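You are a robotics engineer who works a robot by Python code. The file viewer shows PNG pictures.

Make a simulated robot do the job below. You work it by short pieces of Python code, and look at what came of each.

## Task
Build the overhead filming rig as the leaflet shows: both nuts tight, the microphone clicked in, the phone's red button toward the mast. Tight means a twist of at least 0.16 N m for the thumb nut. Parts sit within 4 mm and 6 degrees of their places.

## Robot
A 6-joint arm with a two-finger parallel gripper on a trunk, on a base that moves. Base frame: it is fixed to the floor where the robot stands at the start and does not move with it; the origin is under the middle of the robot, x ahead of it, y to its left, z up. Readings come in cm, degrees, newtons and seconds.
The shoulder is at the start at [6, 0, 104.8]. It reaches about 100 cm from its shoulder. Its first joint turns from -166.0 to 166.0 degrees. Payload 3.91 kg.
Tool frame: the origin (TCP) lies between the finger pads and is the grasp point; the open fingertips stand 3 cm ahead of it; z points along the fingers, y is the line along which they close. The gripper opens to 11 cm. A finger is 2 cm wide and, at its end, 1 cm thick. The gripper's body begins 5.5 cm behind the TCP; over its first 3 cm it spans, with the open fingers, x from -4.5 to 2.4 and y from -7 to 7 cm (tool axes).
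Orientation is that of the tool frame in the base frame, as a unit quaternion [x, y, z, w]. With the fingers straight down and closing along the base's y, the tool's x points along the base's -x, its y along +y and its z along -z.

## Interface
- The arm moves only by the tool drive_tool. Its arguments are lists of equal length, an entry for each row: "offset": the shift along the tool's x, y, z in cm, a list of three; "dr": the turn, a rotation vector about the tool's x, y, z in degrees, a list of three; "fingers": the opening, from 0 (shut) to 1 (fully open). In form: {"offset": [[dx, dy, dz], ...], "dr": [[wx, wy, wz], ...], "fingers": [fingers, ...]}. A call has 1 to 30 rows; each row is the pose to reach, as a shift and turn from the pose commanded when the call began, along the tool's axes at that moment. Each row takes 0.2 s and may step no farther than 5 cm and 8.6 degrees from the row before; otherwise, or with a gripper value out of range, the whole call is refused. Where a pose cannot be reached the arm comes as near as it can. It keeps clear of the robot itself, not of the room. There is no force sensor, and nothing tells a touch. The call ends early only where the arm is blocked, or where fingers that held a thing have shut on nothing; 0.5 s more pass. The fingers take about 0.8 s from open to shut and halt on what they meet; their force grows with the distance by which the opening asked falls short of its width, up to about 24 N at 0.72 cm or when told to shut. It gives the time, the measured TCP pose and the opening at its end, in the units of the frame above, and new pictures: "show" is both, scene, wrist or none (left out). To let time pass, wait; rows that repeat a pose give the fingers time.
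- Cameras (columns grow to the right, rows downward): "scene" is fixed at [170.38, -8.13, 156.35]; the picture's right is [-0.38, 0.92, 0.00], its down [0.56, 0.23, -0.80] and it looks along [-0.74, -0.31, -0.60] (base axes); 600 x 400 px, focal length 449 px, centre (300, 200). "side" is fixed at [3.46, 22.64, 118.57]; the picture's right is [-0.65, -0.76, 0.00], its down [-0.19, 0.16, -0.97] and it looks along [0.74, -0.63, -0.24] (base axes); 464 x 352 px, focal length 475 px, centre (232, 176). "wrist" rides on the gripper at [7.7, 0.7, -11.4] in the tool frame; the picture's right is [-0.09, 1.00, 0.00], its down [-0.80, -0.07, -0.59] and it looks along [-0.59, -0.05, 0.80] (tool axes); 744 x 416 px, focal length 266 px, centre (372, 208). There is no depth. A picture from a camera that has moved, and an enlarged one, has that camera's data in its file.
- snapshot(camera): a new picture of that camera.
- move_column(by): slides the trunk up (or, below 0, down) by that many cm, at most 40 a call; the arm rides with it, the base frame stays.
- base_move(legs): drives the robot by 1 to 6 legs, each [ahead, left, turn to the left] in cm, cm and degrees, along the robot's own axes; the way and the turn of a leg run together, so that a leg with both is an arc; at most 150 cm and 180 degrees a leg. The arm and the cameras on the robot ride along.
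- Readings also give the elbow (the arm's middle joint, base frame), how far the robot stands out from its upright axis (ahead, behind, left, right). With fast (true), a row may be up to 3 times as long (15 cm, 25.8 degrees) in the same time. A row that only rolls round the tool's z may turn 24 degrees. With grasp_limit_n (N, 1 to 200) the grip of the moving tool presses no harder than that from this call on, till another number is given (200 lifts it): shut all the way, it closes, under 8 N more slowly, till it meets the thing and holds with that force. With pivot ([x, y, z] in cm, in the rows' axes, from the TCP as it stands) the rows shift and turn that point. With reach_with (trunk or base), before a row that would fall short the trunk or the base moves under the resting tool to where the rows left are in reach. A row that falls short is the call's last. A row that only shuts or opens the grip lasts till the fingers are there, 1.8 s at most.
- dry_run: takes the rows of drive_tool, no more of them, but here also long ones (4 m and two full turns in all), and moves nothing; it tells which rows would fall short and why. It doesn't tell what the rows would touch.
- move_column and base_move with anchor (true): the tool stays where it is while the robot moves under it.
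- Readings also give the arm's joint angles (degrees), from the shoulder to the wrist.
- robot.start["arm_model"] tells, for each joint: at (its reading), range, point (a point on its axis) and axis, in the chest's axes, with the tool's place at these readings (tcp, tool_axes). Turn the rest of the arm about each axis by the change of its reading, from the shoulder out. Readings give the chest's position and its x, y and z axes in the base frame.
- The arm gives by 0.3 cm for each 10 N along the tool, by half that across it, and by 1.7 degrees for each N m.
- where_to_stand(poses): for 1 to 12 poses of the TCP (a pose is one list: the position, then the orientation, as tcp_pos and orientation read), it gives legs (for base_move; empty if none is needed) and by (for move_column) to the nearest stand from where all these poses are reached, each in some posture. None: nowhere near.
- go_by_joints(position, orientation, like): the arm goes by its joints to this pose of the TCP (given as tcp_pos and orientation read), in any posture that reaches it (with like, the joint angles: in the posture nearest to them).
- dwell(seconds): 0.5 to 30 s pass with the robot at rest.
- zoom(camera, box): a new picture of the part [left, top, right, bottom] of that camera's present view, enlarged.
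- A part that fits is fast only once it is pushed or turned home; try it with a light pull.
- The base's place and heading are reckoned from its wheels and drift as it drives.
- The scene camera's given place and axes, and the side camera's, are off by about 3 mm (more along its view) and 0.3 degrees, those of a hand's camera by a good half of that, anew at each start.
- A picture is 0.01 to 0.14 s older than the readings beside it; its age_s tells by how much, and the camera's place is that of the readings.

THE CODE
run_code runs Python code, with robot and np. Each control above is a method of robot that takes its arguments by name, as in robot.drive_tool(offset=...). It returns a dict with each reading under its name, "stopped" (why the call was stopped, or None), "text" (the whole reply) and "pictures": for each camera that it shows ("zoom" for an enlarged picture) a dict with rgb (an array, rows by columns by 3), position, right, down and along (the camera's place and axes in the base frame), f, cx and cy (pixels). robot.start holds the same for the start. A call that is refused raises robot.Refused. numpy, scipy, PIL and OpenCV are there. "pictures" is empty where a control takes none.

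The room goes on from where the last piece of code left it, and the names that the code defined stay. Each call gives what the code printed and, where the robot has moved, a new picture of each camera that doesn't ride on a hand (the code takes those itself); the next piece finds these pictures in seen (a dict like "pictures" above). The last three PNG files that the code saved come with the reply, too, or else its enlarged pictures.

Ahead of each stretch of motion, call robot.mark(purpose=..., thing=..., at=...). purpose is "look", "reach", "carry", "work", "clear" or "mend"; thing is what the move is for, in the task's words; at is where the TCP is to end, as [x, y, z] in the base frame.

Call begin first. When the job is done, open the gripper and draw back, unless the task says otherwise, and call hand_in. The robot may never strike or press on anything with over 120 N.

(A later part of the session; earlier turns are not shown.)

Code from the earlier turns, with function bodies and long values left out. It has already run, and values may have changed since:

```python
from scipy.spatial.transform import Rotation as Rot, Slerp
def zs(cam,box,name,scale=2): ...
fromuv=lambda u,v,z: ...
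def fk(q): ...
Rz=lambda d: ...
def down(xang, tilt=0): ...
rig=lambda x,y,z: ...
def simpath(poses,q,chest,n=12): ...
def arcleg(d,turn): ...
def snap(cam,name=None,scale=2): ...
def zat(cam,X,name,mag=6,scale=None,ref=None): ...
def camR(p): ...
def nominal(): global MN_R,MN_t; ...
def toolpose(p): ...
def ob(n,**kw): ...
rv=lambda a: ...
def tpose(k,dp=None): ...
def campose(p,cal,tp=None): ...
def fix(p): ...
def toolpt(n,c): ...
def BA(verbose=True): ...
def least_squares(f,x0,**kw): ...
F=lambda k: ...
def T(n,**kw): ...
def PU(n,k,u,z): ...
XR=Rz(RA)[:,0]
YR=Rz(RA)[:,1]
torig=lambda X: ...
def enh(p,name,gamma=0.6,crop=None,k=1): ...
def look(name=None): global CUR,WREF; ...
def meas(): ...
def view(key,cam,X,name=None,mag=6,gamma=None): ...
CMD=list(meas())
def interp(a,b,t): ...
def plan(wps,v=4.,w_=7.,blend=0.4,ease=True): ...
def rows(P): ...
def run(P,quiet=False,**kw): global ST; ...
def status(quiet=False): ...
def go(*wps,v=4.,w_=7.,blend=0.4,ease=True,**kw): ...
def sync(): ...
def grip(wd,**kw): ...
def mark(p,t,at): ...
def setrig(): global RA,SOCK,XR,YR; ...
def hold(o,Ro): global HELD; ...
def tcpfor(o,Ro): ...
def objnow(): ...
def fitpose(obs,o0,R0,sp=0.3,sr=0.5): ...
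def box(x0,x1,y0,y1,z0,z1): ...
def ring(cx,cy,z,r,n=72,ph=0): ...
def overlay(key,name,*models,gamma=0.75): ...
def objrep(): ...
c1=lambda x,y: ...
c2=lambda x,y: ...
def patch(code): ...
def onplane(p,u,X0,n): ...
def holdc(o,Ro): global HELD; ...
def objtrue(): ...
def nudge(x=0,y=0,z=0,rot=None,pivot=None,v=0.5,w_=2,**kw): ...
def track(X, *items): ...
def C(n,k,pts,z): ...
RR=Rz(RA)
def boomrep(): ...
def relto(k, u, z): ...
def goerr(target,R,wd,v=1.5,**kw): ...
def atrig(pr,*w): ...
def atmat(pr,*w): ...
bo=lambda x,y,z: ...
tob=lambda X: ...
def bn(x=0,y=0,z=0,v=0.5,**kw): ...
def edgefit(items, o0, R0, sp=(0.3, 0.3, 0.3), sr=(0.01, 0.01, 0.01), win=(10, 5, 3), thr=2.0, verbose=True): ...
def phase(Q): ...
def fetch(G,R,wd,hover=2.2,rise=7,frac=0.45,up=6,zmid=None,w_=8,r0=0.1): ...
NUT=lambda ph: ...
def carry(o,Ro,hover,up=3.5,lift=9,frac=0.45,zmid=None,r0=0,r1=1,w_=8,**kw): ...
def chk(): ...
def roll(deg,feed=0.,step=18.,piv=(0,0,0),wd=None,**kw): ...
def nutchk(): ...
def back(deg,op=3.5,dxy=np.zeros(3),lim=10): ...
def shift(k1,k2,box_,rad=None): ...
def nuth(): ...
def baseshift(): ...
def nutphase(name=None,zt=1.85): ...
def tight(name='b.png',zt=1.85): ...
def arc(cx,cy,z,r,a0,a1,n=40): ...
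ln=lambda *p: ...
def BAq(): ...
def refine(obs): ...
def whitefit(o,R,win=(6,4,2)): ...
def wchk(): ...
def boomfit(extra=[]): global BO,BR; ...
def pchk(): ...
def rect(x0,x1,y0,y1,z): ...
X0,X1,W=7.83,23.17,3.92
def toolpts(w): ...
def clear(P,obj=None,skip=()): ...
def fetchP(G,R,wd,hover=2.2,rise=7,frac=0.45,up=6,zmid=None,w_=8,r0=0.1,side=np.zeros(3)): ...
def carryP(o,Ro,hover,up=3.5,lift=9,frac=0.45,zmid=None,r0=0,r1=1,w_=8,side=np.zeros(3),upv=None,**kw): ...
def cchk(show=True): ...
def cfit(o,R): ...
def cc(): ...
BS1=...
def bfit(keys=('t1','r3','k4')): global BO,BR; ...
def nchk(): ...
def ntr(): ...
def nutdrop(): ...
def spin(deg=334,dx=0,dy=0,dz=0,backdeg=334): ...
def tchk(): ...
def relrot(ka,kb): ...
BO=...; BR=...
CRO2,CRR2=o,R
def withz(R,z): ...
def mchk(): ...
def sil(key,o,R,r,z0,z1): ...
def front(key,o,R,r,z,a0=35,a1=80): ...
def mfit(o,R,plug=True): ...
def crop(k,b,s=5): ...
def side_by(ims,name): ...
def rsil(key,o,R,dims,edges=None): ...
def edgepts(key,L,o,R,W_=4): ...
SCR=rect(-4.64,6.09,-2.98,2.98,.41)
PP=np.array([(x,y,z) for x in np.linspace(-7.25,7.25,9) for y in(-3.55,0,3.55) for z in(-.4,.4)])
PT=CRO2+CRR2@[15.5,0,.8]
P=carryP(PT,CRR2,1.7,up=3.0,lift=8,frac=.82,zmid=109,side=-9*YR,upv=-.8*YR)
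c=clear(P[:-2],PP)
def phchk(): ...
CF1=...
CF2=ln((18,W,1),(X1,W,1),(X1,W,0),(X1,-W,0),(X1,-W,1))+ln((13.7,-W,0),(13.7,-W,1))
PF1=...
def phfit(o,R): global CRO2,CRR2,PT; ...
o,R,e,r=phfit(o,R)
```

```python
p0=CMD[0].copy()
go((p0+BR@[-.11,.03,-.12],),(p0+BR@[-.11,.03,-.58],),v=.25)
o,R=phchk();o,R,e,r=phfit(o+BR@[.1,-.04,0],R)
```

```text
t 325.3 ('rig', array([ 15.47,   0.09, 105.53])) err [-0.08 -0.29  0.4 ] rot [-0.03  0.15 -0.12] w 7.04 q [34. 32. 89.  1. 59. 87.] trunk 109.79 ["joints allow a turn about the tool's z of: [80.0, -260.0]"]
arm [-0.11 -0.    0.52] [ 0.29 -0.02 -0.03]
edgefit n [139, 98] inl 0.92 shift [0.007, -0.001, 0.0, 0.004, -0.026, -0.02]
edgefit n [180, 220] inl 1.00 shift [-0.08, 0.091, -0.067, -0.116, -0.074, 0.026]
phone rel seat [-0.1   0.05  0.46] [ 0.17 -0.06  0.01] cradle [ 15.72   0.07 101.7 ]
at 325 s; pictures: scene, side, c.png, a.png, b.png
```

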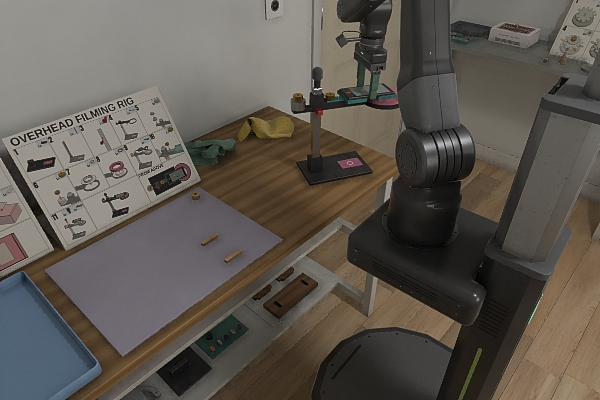

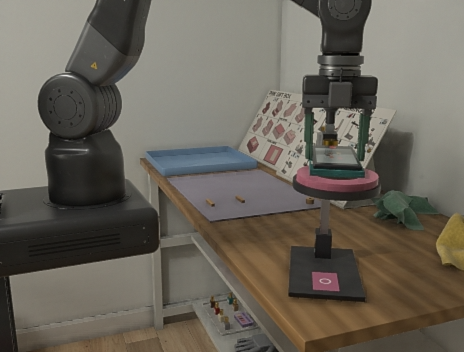

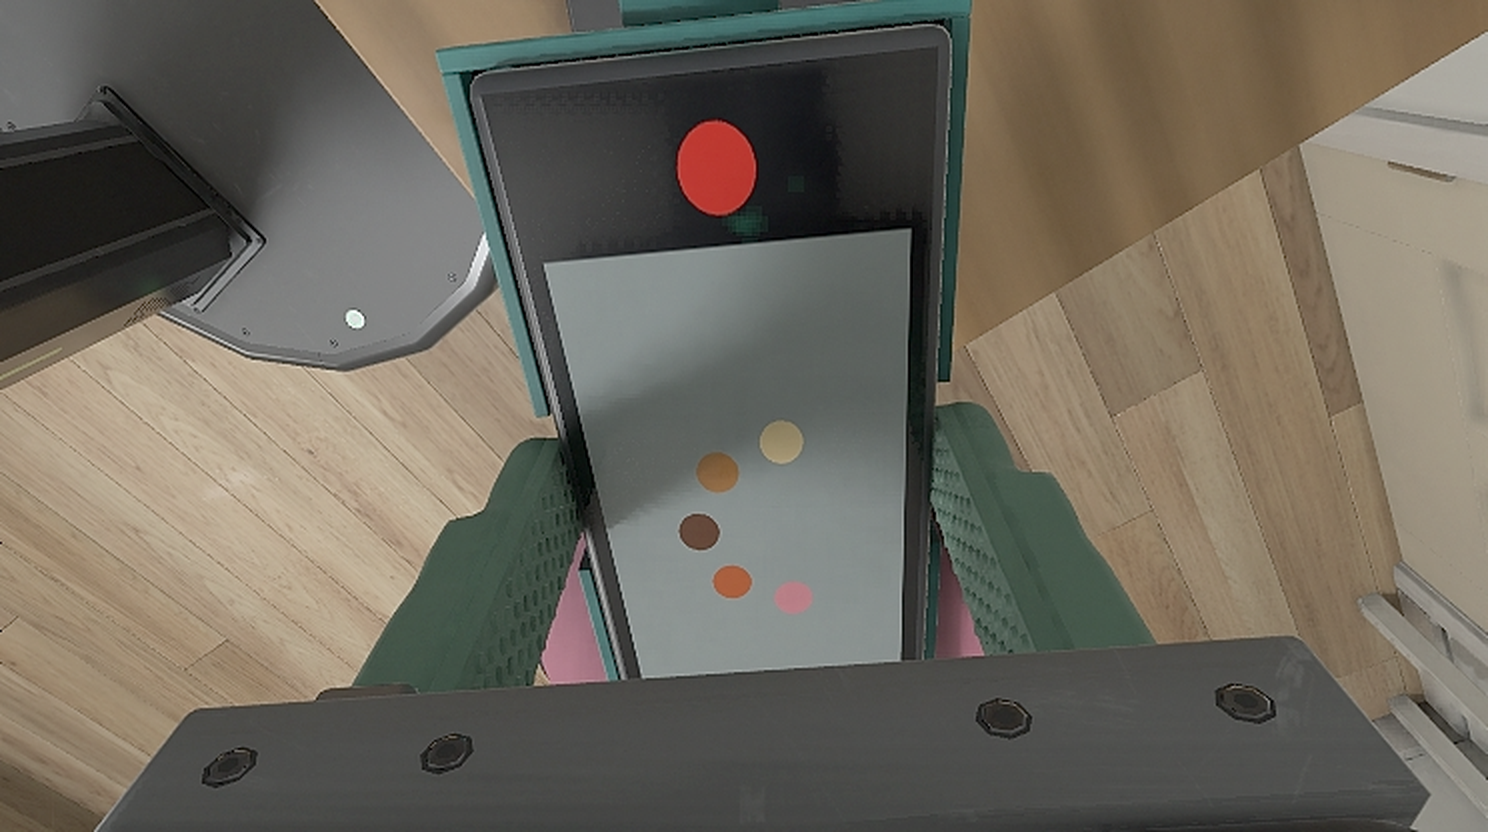

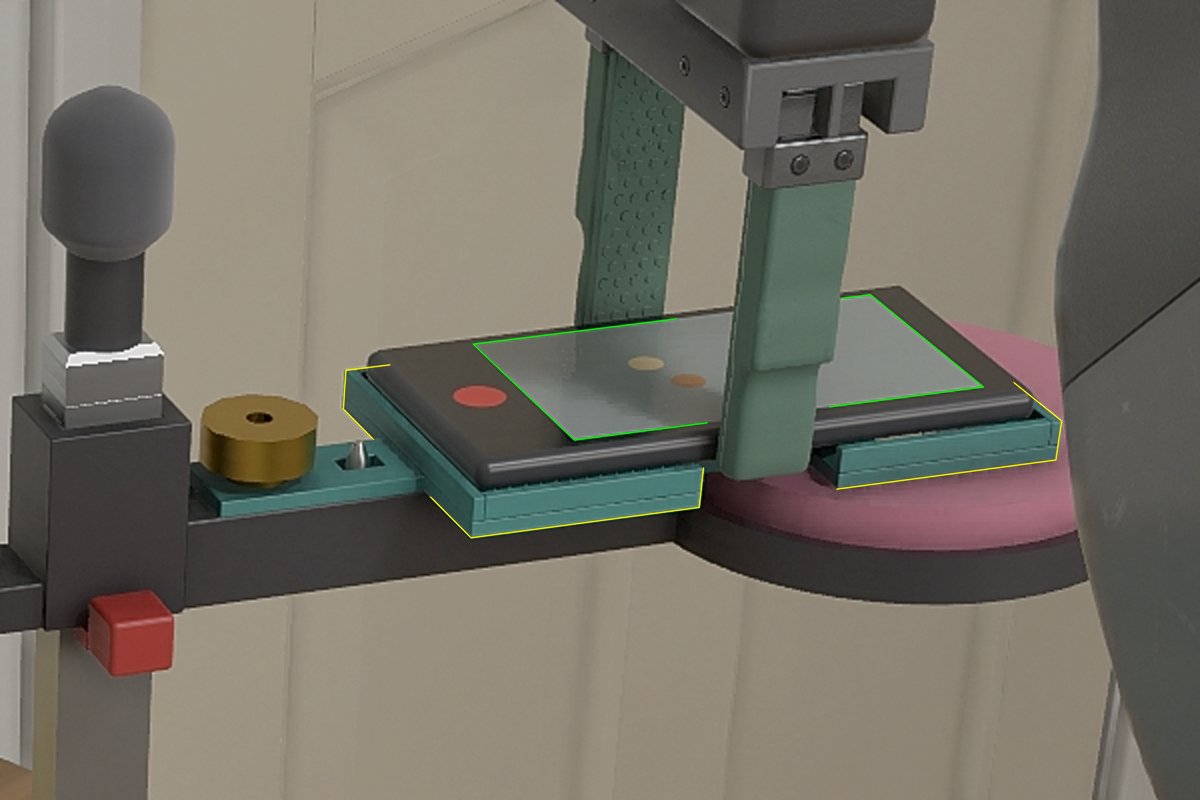

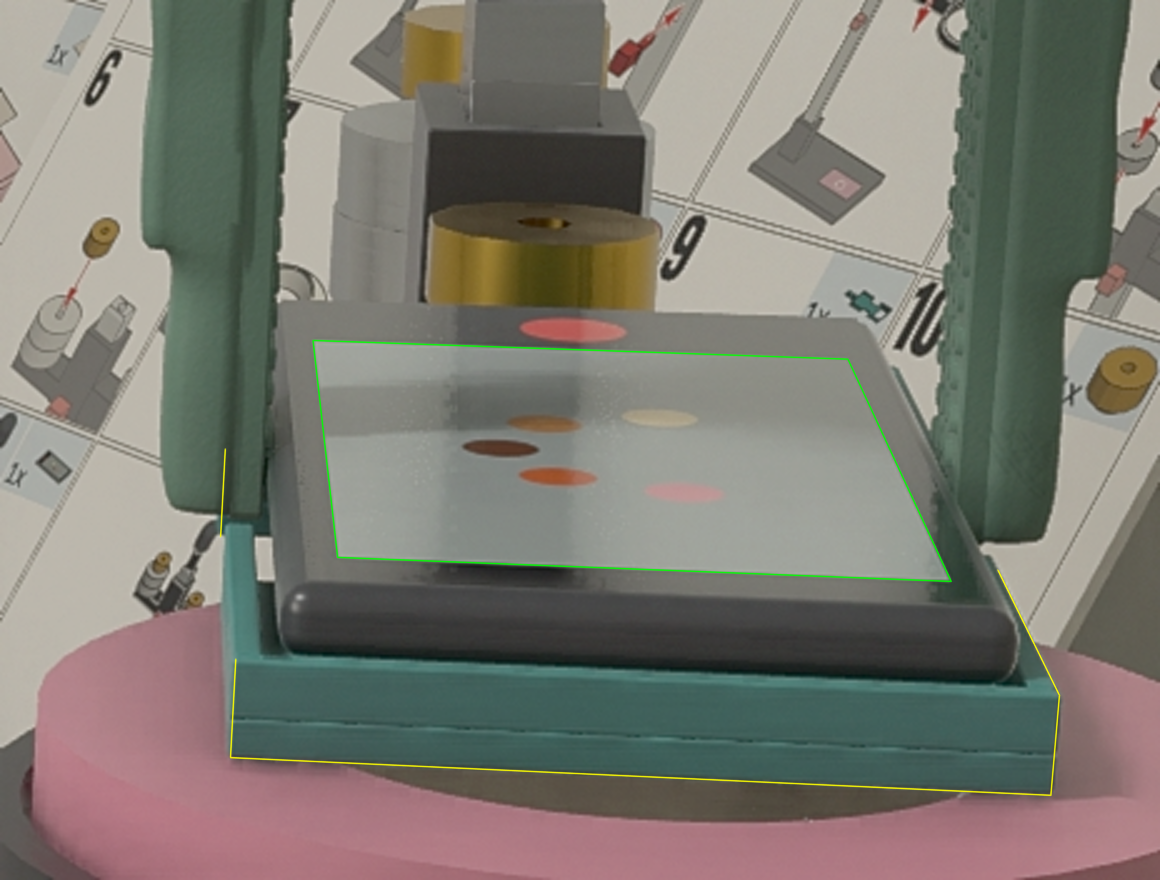

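```python
bn(.04,-.02,-.35,v=.25)
o,R=phchk();o,R,e,r=phfit(o+BR@[.05,0,0],R)
```

```text
t 326.3 ('rig', array([ 15.43,   0.1 , 105.02])) err [-0.15 -0.25  0.25] rot [-0.16  0.14 -0.01] w 7.04 q [34. 32. 90.  1. 59. 87.] trunk 109.79 ["joints allow a turn about the tool's z of: [80.0, -260.0]"]
arm [-0.15  0.01  0.02] [0.15 0.01 0.09]
edgefit n [144, 96] inl 0.89 shift [0.013, 0.01, -0.008, 0.152, -0.031, -0.073]
edgefit n [186, 220] inl 1.00 shift [0.007, -0.0, 0.004, -0.008, -0.04, -0.058]
phone rel seat [-0.11  0.    0.03] [-0.01 -0.    0.11] cradle [ 15.73   0.08 101.69]
at 326 s; pictures: scene, side, c.png, a.png, b.png
```

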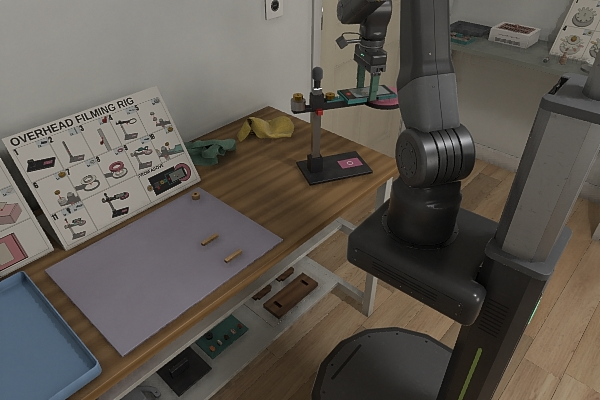

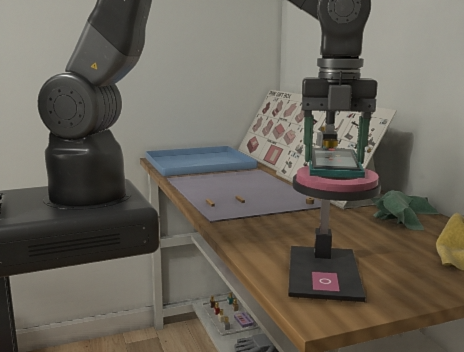

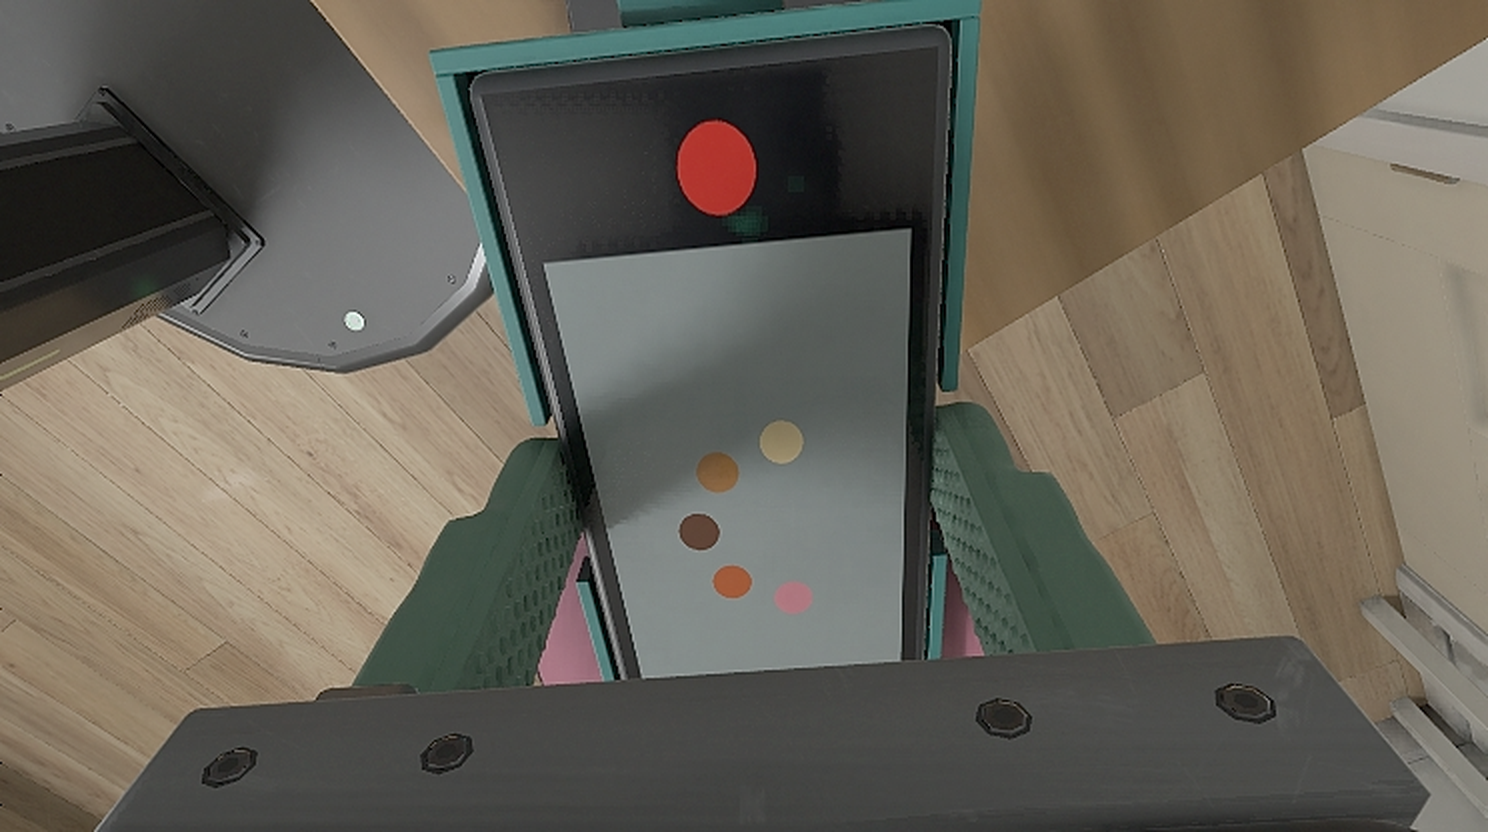

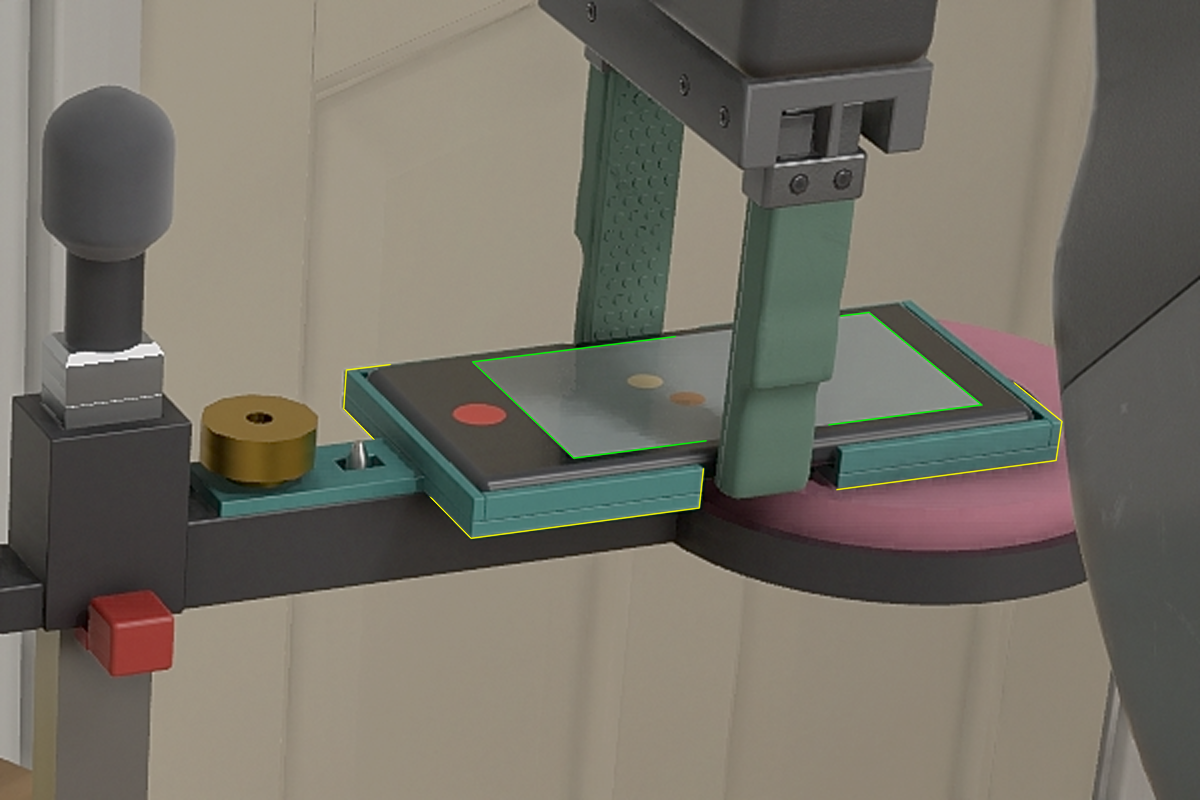

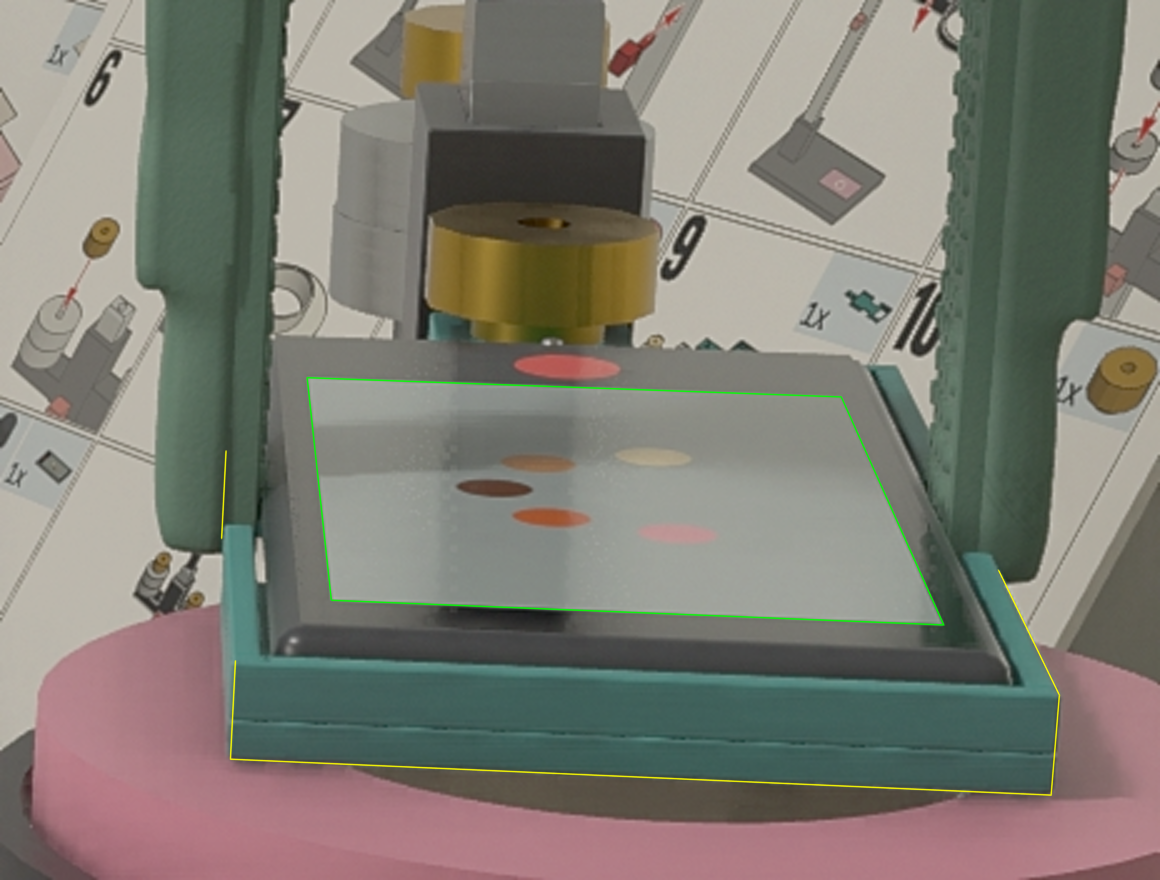

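```python
END=CMD[0]+[0,0,15]+3*XR
mark('clear','phone',END)
grip(9.0)
look();view('t1','scene',rig(13,0,103));view('t2','side',rig(14,0,103))
c=CRO2+CRR2@[15.5,0,0];sh=lambda L:[l-[15.5,0,0] for l in L]
c,CRR2=edgefit([('t1',sh(CF1)),('t2',sh(CF2))],c,CRR2,sp=(.2,.2,.3),sr=(.5,.5,.5),win=(12,7,4));CRO2=c-CRR2@[15.5,0,0]
o,R,e,r=phfit(c+CRR2@[-.1,0,.8],CRR2);print(baseshift(),Rot.from_matrix(RR.T@CRR2).as_rotvec(degrees=True))
```

```text
t 327.3 ('rig', array([ 15.31,   0.01, 105.  ])) err [-0.27 -0.34  0.23] rot [-0.35 -0.03 -0.08] w 8.94 q [34. 32. 90.  1. 59. 88.] trunk 109.79 ["joints allow a turn about the tool's z of: [80.0, -260.0]"]
edgefit n [147, 101] inl 0.80 shift [-0.008, -0.008, -0.019, -0.059, 0.272, 0.156]
edgefit n [141, 101] inl 0.87 shift [0.005, 0.0, -0.002, -0.035, -0.019, -0.011]
edgefit n [184, 220] inl 1.00 shift [0.016, 0.017, 0.011, -0.095, -0.001, -0.067]
phone rel seat [-0.09  0.02  0.01] [-0.06  0.02 -0.06] cradle [ 15.72   0.07 101.67]
(array([-0.01,  0.01]), array([-0.31, -0.33])) [-0.44  1.25 -0.24]
at 327 s; pictures: scene, side, a.png, b.png
```

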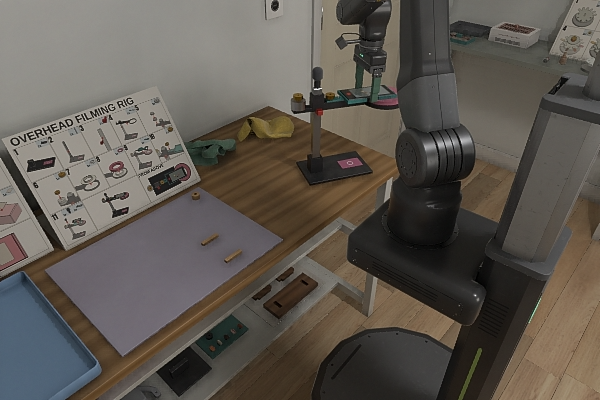

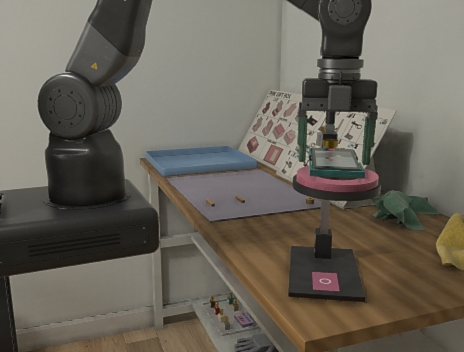

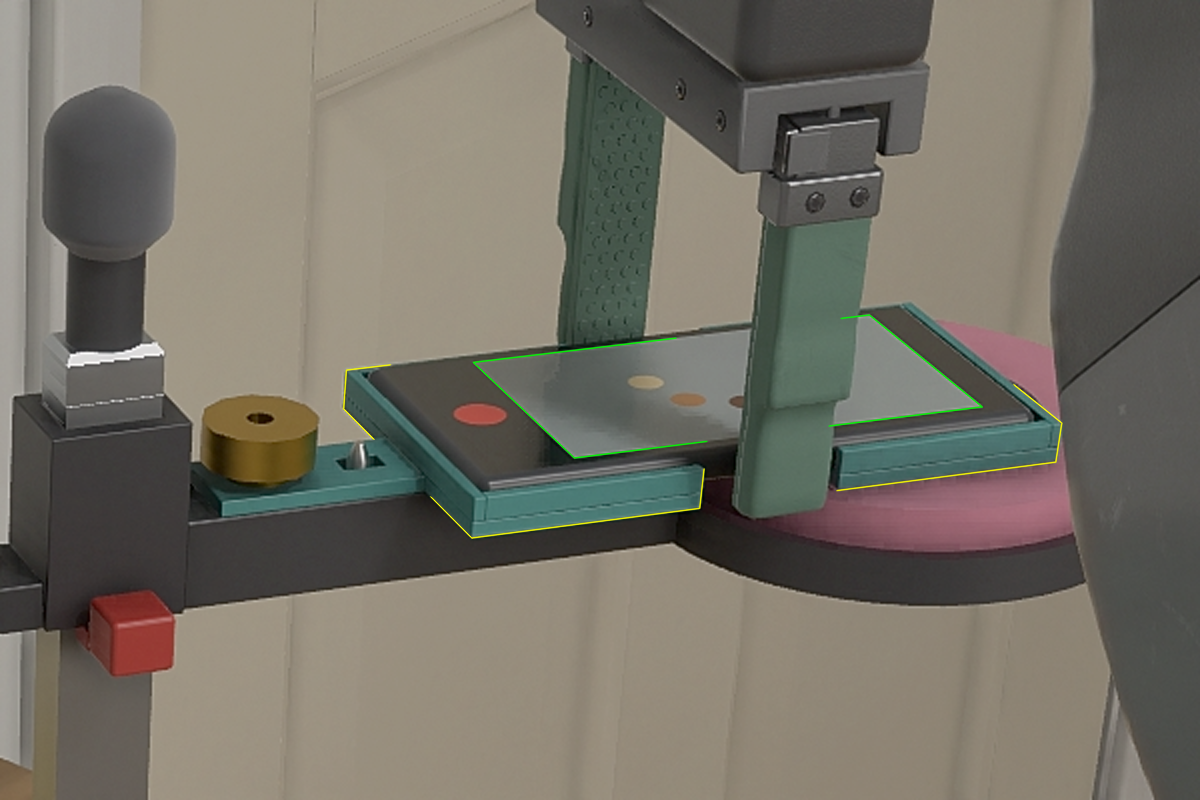

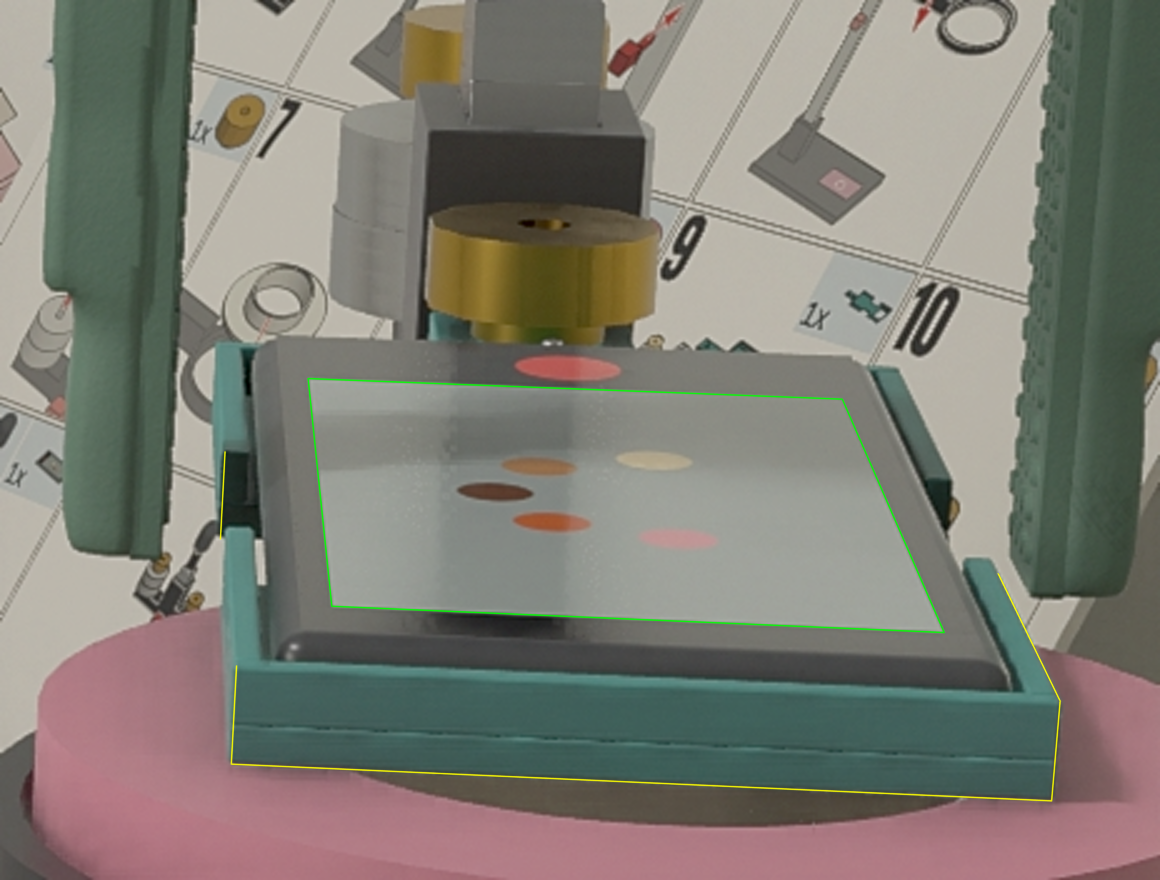

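```python
P=plan([(CMD[0]+[0,0,6],CMD[1],10),(END,CMD[1],11)],v=3)
assert 'every row' in robot.dry_run(**rows(P))['text'];run(P)
look();view('f1','scene',rig(8,0,96),'a.png',3);view('f2','side',rig(8,0,95),'b.png',1.7)
view('t1','scene',rig(13,0,103));view('t2','side',rig(14,0,103))
o2,R2=edgefit([('t1',SCR),('t2',SCR)],o,R,sr=(.5,.5,.5),win=(6,3,2));print(CRR2.T@(o2-PT),baseshift())
view('lf','scene',fromuv(113,-51,83),'c.png',4)
```

```text
t 329.1 ('rig', array([ 18.51,   0.07, 120.08])) err [-0.07 -0.28  0.31] rot [-0.38  0.09 -0.1 ] w 10.94 q [38. 24. 76.  1. 82. 84.] trunk 109.79 ["joints allow a turn about the tool's z of: [80.0, -250.0]"]
edgefit n [219, 220] inl 1.00 shift [0.004, -0.0, 0.002, 0.011, -0.005, 0.006]
[-0.08  0.02  0.01] (array([-0.  ,  0.01]), array([-0.33, -0.31]))
at 329 s; pictures: scene, side, a.png, b.png, c.png
```

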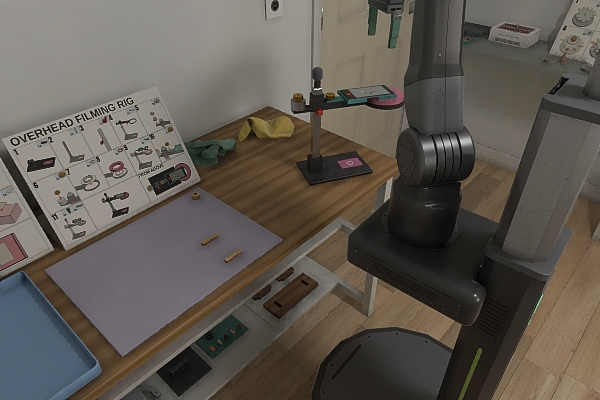

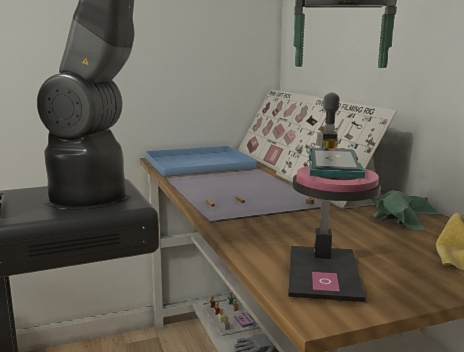

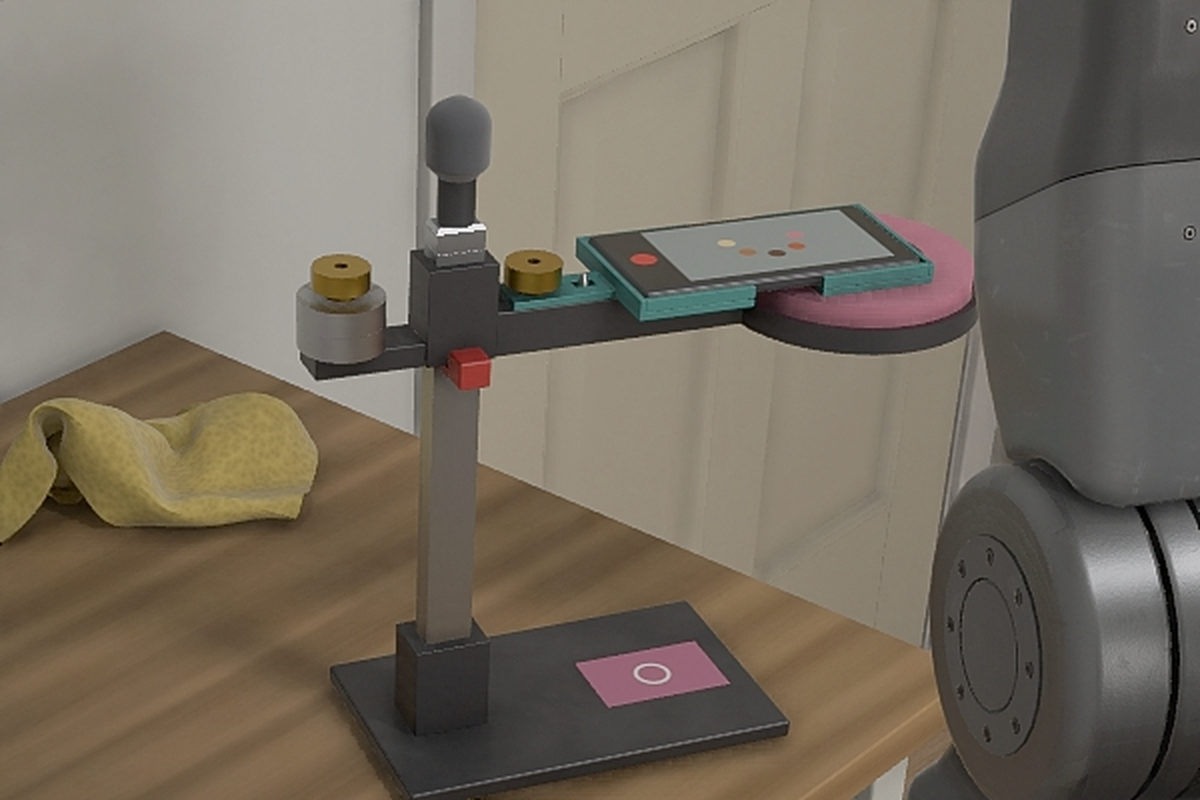

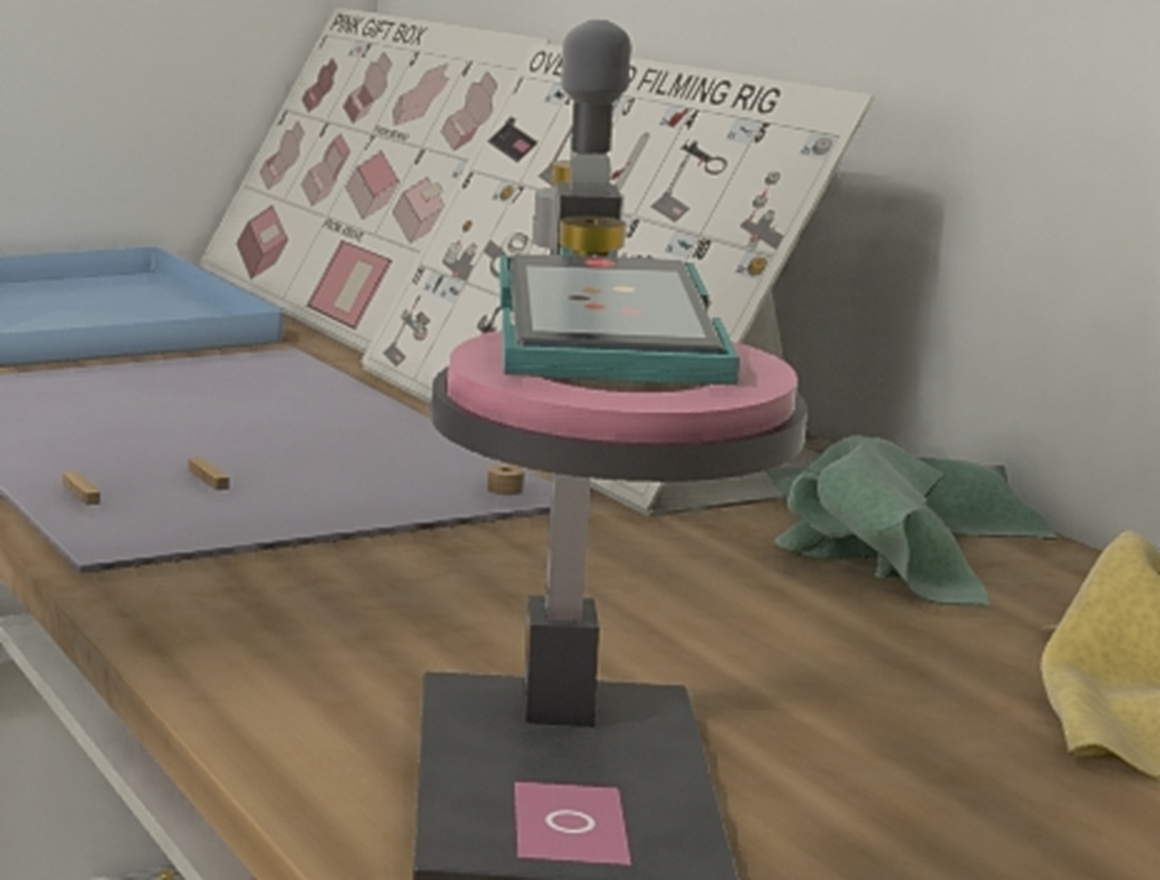

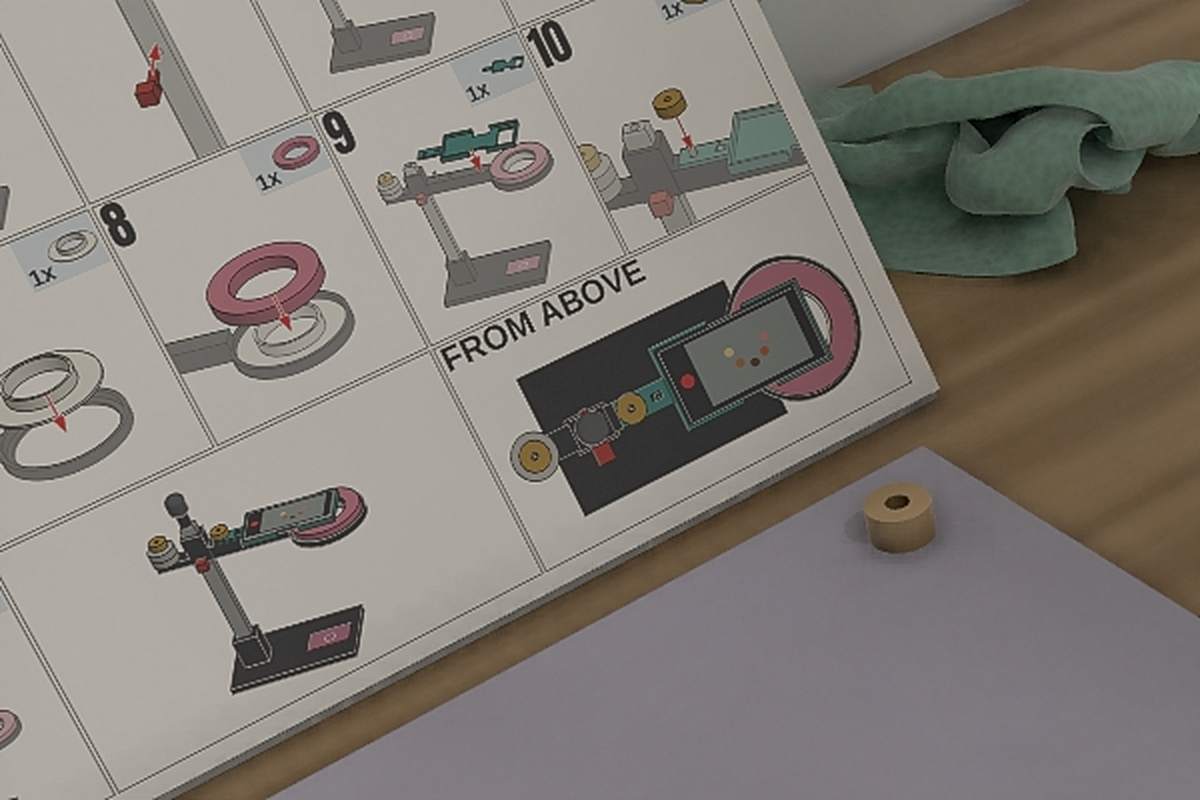

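```python
view('e1','scene',rig(6,0,104),'a.png');view('e2','side',rig(0,0,108))
print('pin',shift('n1a','e1',(362,598,442,676),20),'sleeve',shift('n1a','e1',(276,430,465,590),20))
print('mic top',shift('mq2','e2',(598,95,655,135),20),'mast',shift('mq2','e2',(500,598,665,700),20))
bfit_=edgefit([('e1',BS1)],BO,BR,sp=(.1,.01,.05),sr=(.02,.4,.02),win=(5,3,2))
p=zs('wrist',[250,0,500,280],None,2);enh(p,'b.png',.8)
print(tob(T('pin head corner',pa=(306,153),n1a=(381,622))),tob(T('pin head corner',pa=(398,155),n1a=(360,601))))
```

```text
pin (array([-1.69, -3.35]), 0.98) sleeve (array([-1.7 , -3.16]), 0.99)
mic top (array([2.02, 0.91]), 0.99) mast (array([ 0.97, -0.02]), 0.97)
edgefit n [118] inl 0.97 shift [0.006, 0.0, 0.003, 0.0, -0.042, 0.0]
pin head corner xyz [ 63.52 -47.7  100.69] uv [ 76.18 -22.52 100.69] rig [ -0.6   -3.15 100.69] [0.09 0.09]
pin head corner xyz [ 62.34 -48.68 100.62] uv [ 75.41 -23.84 100.62] rig [ -0.58  -1.62 100.62] [0.01 0.01]
[-0.75 -3.26  0.89] [-0.72 -1.73  0.82]
at 329 s; pictures: a.png, b.png
```

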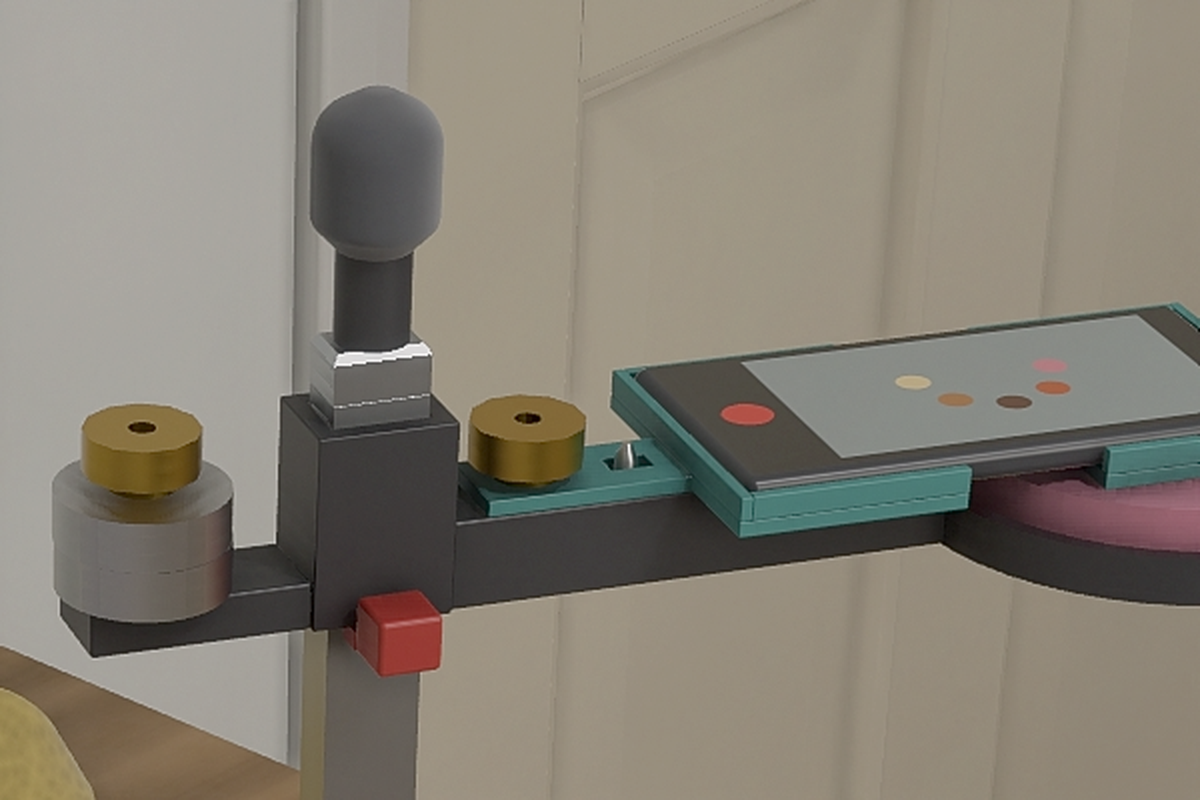

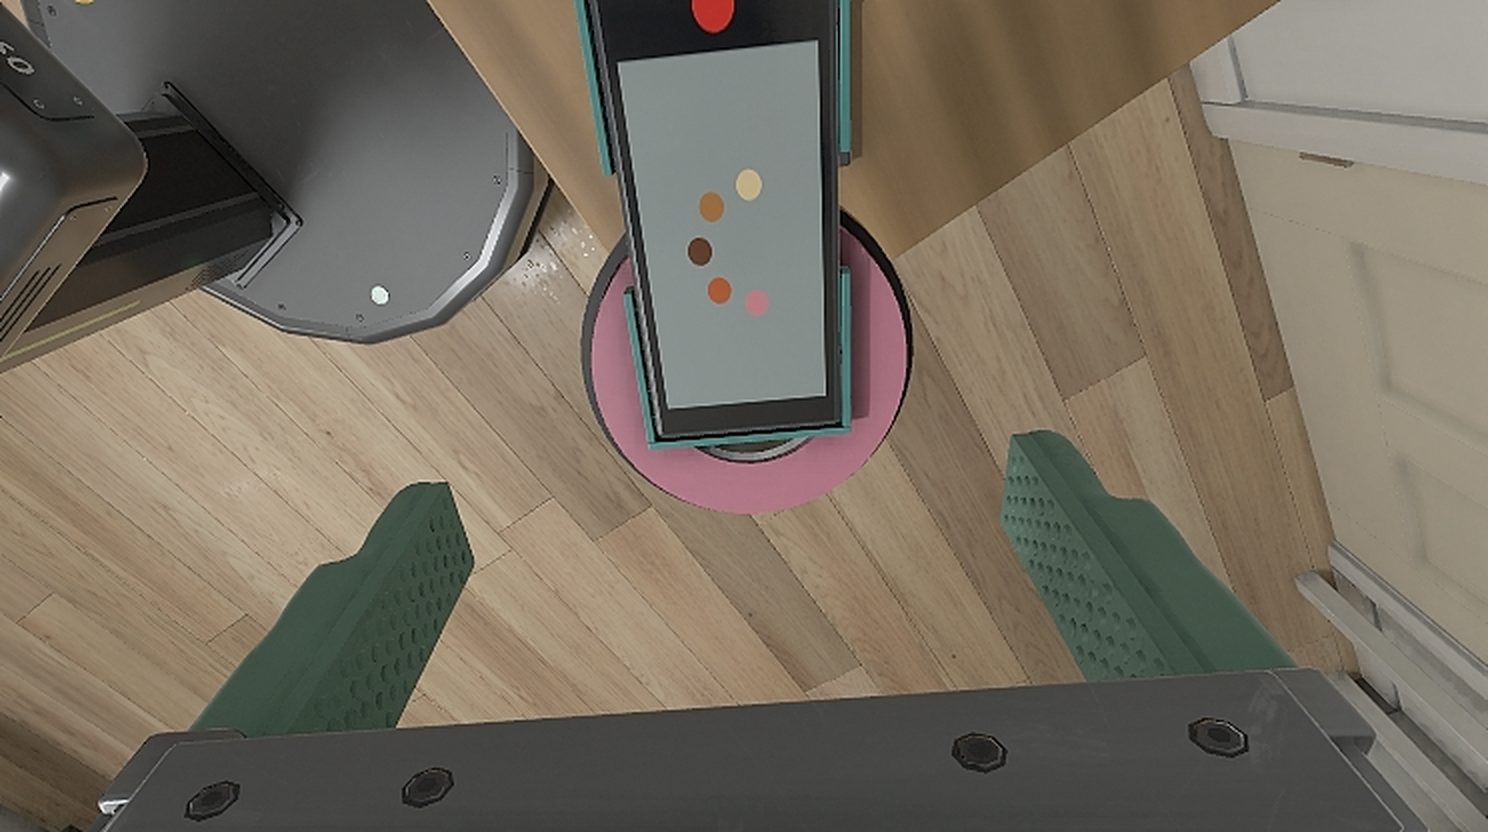

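Request:
hand_in()

```text
Handed in.
```

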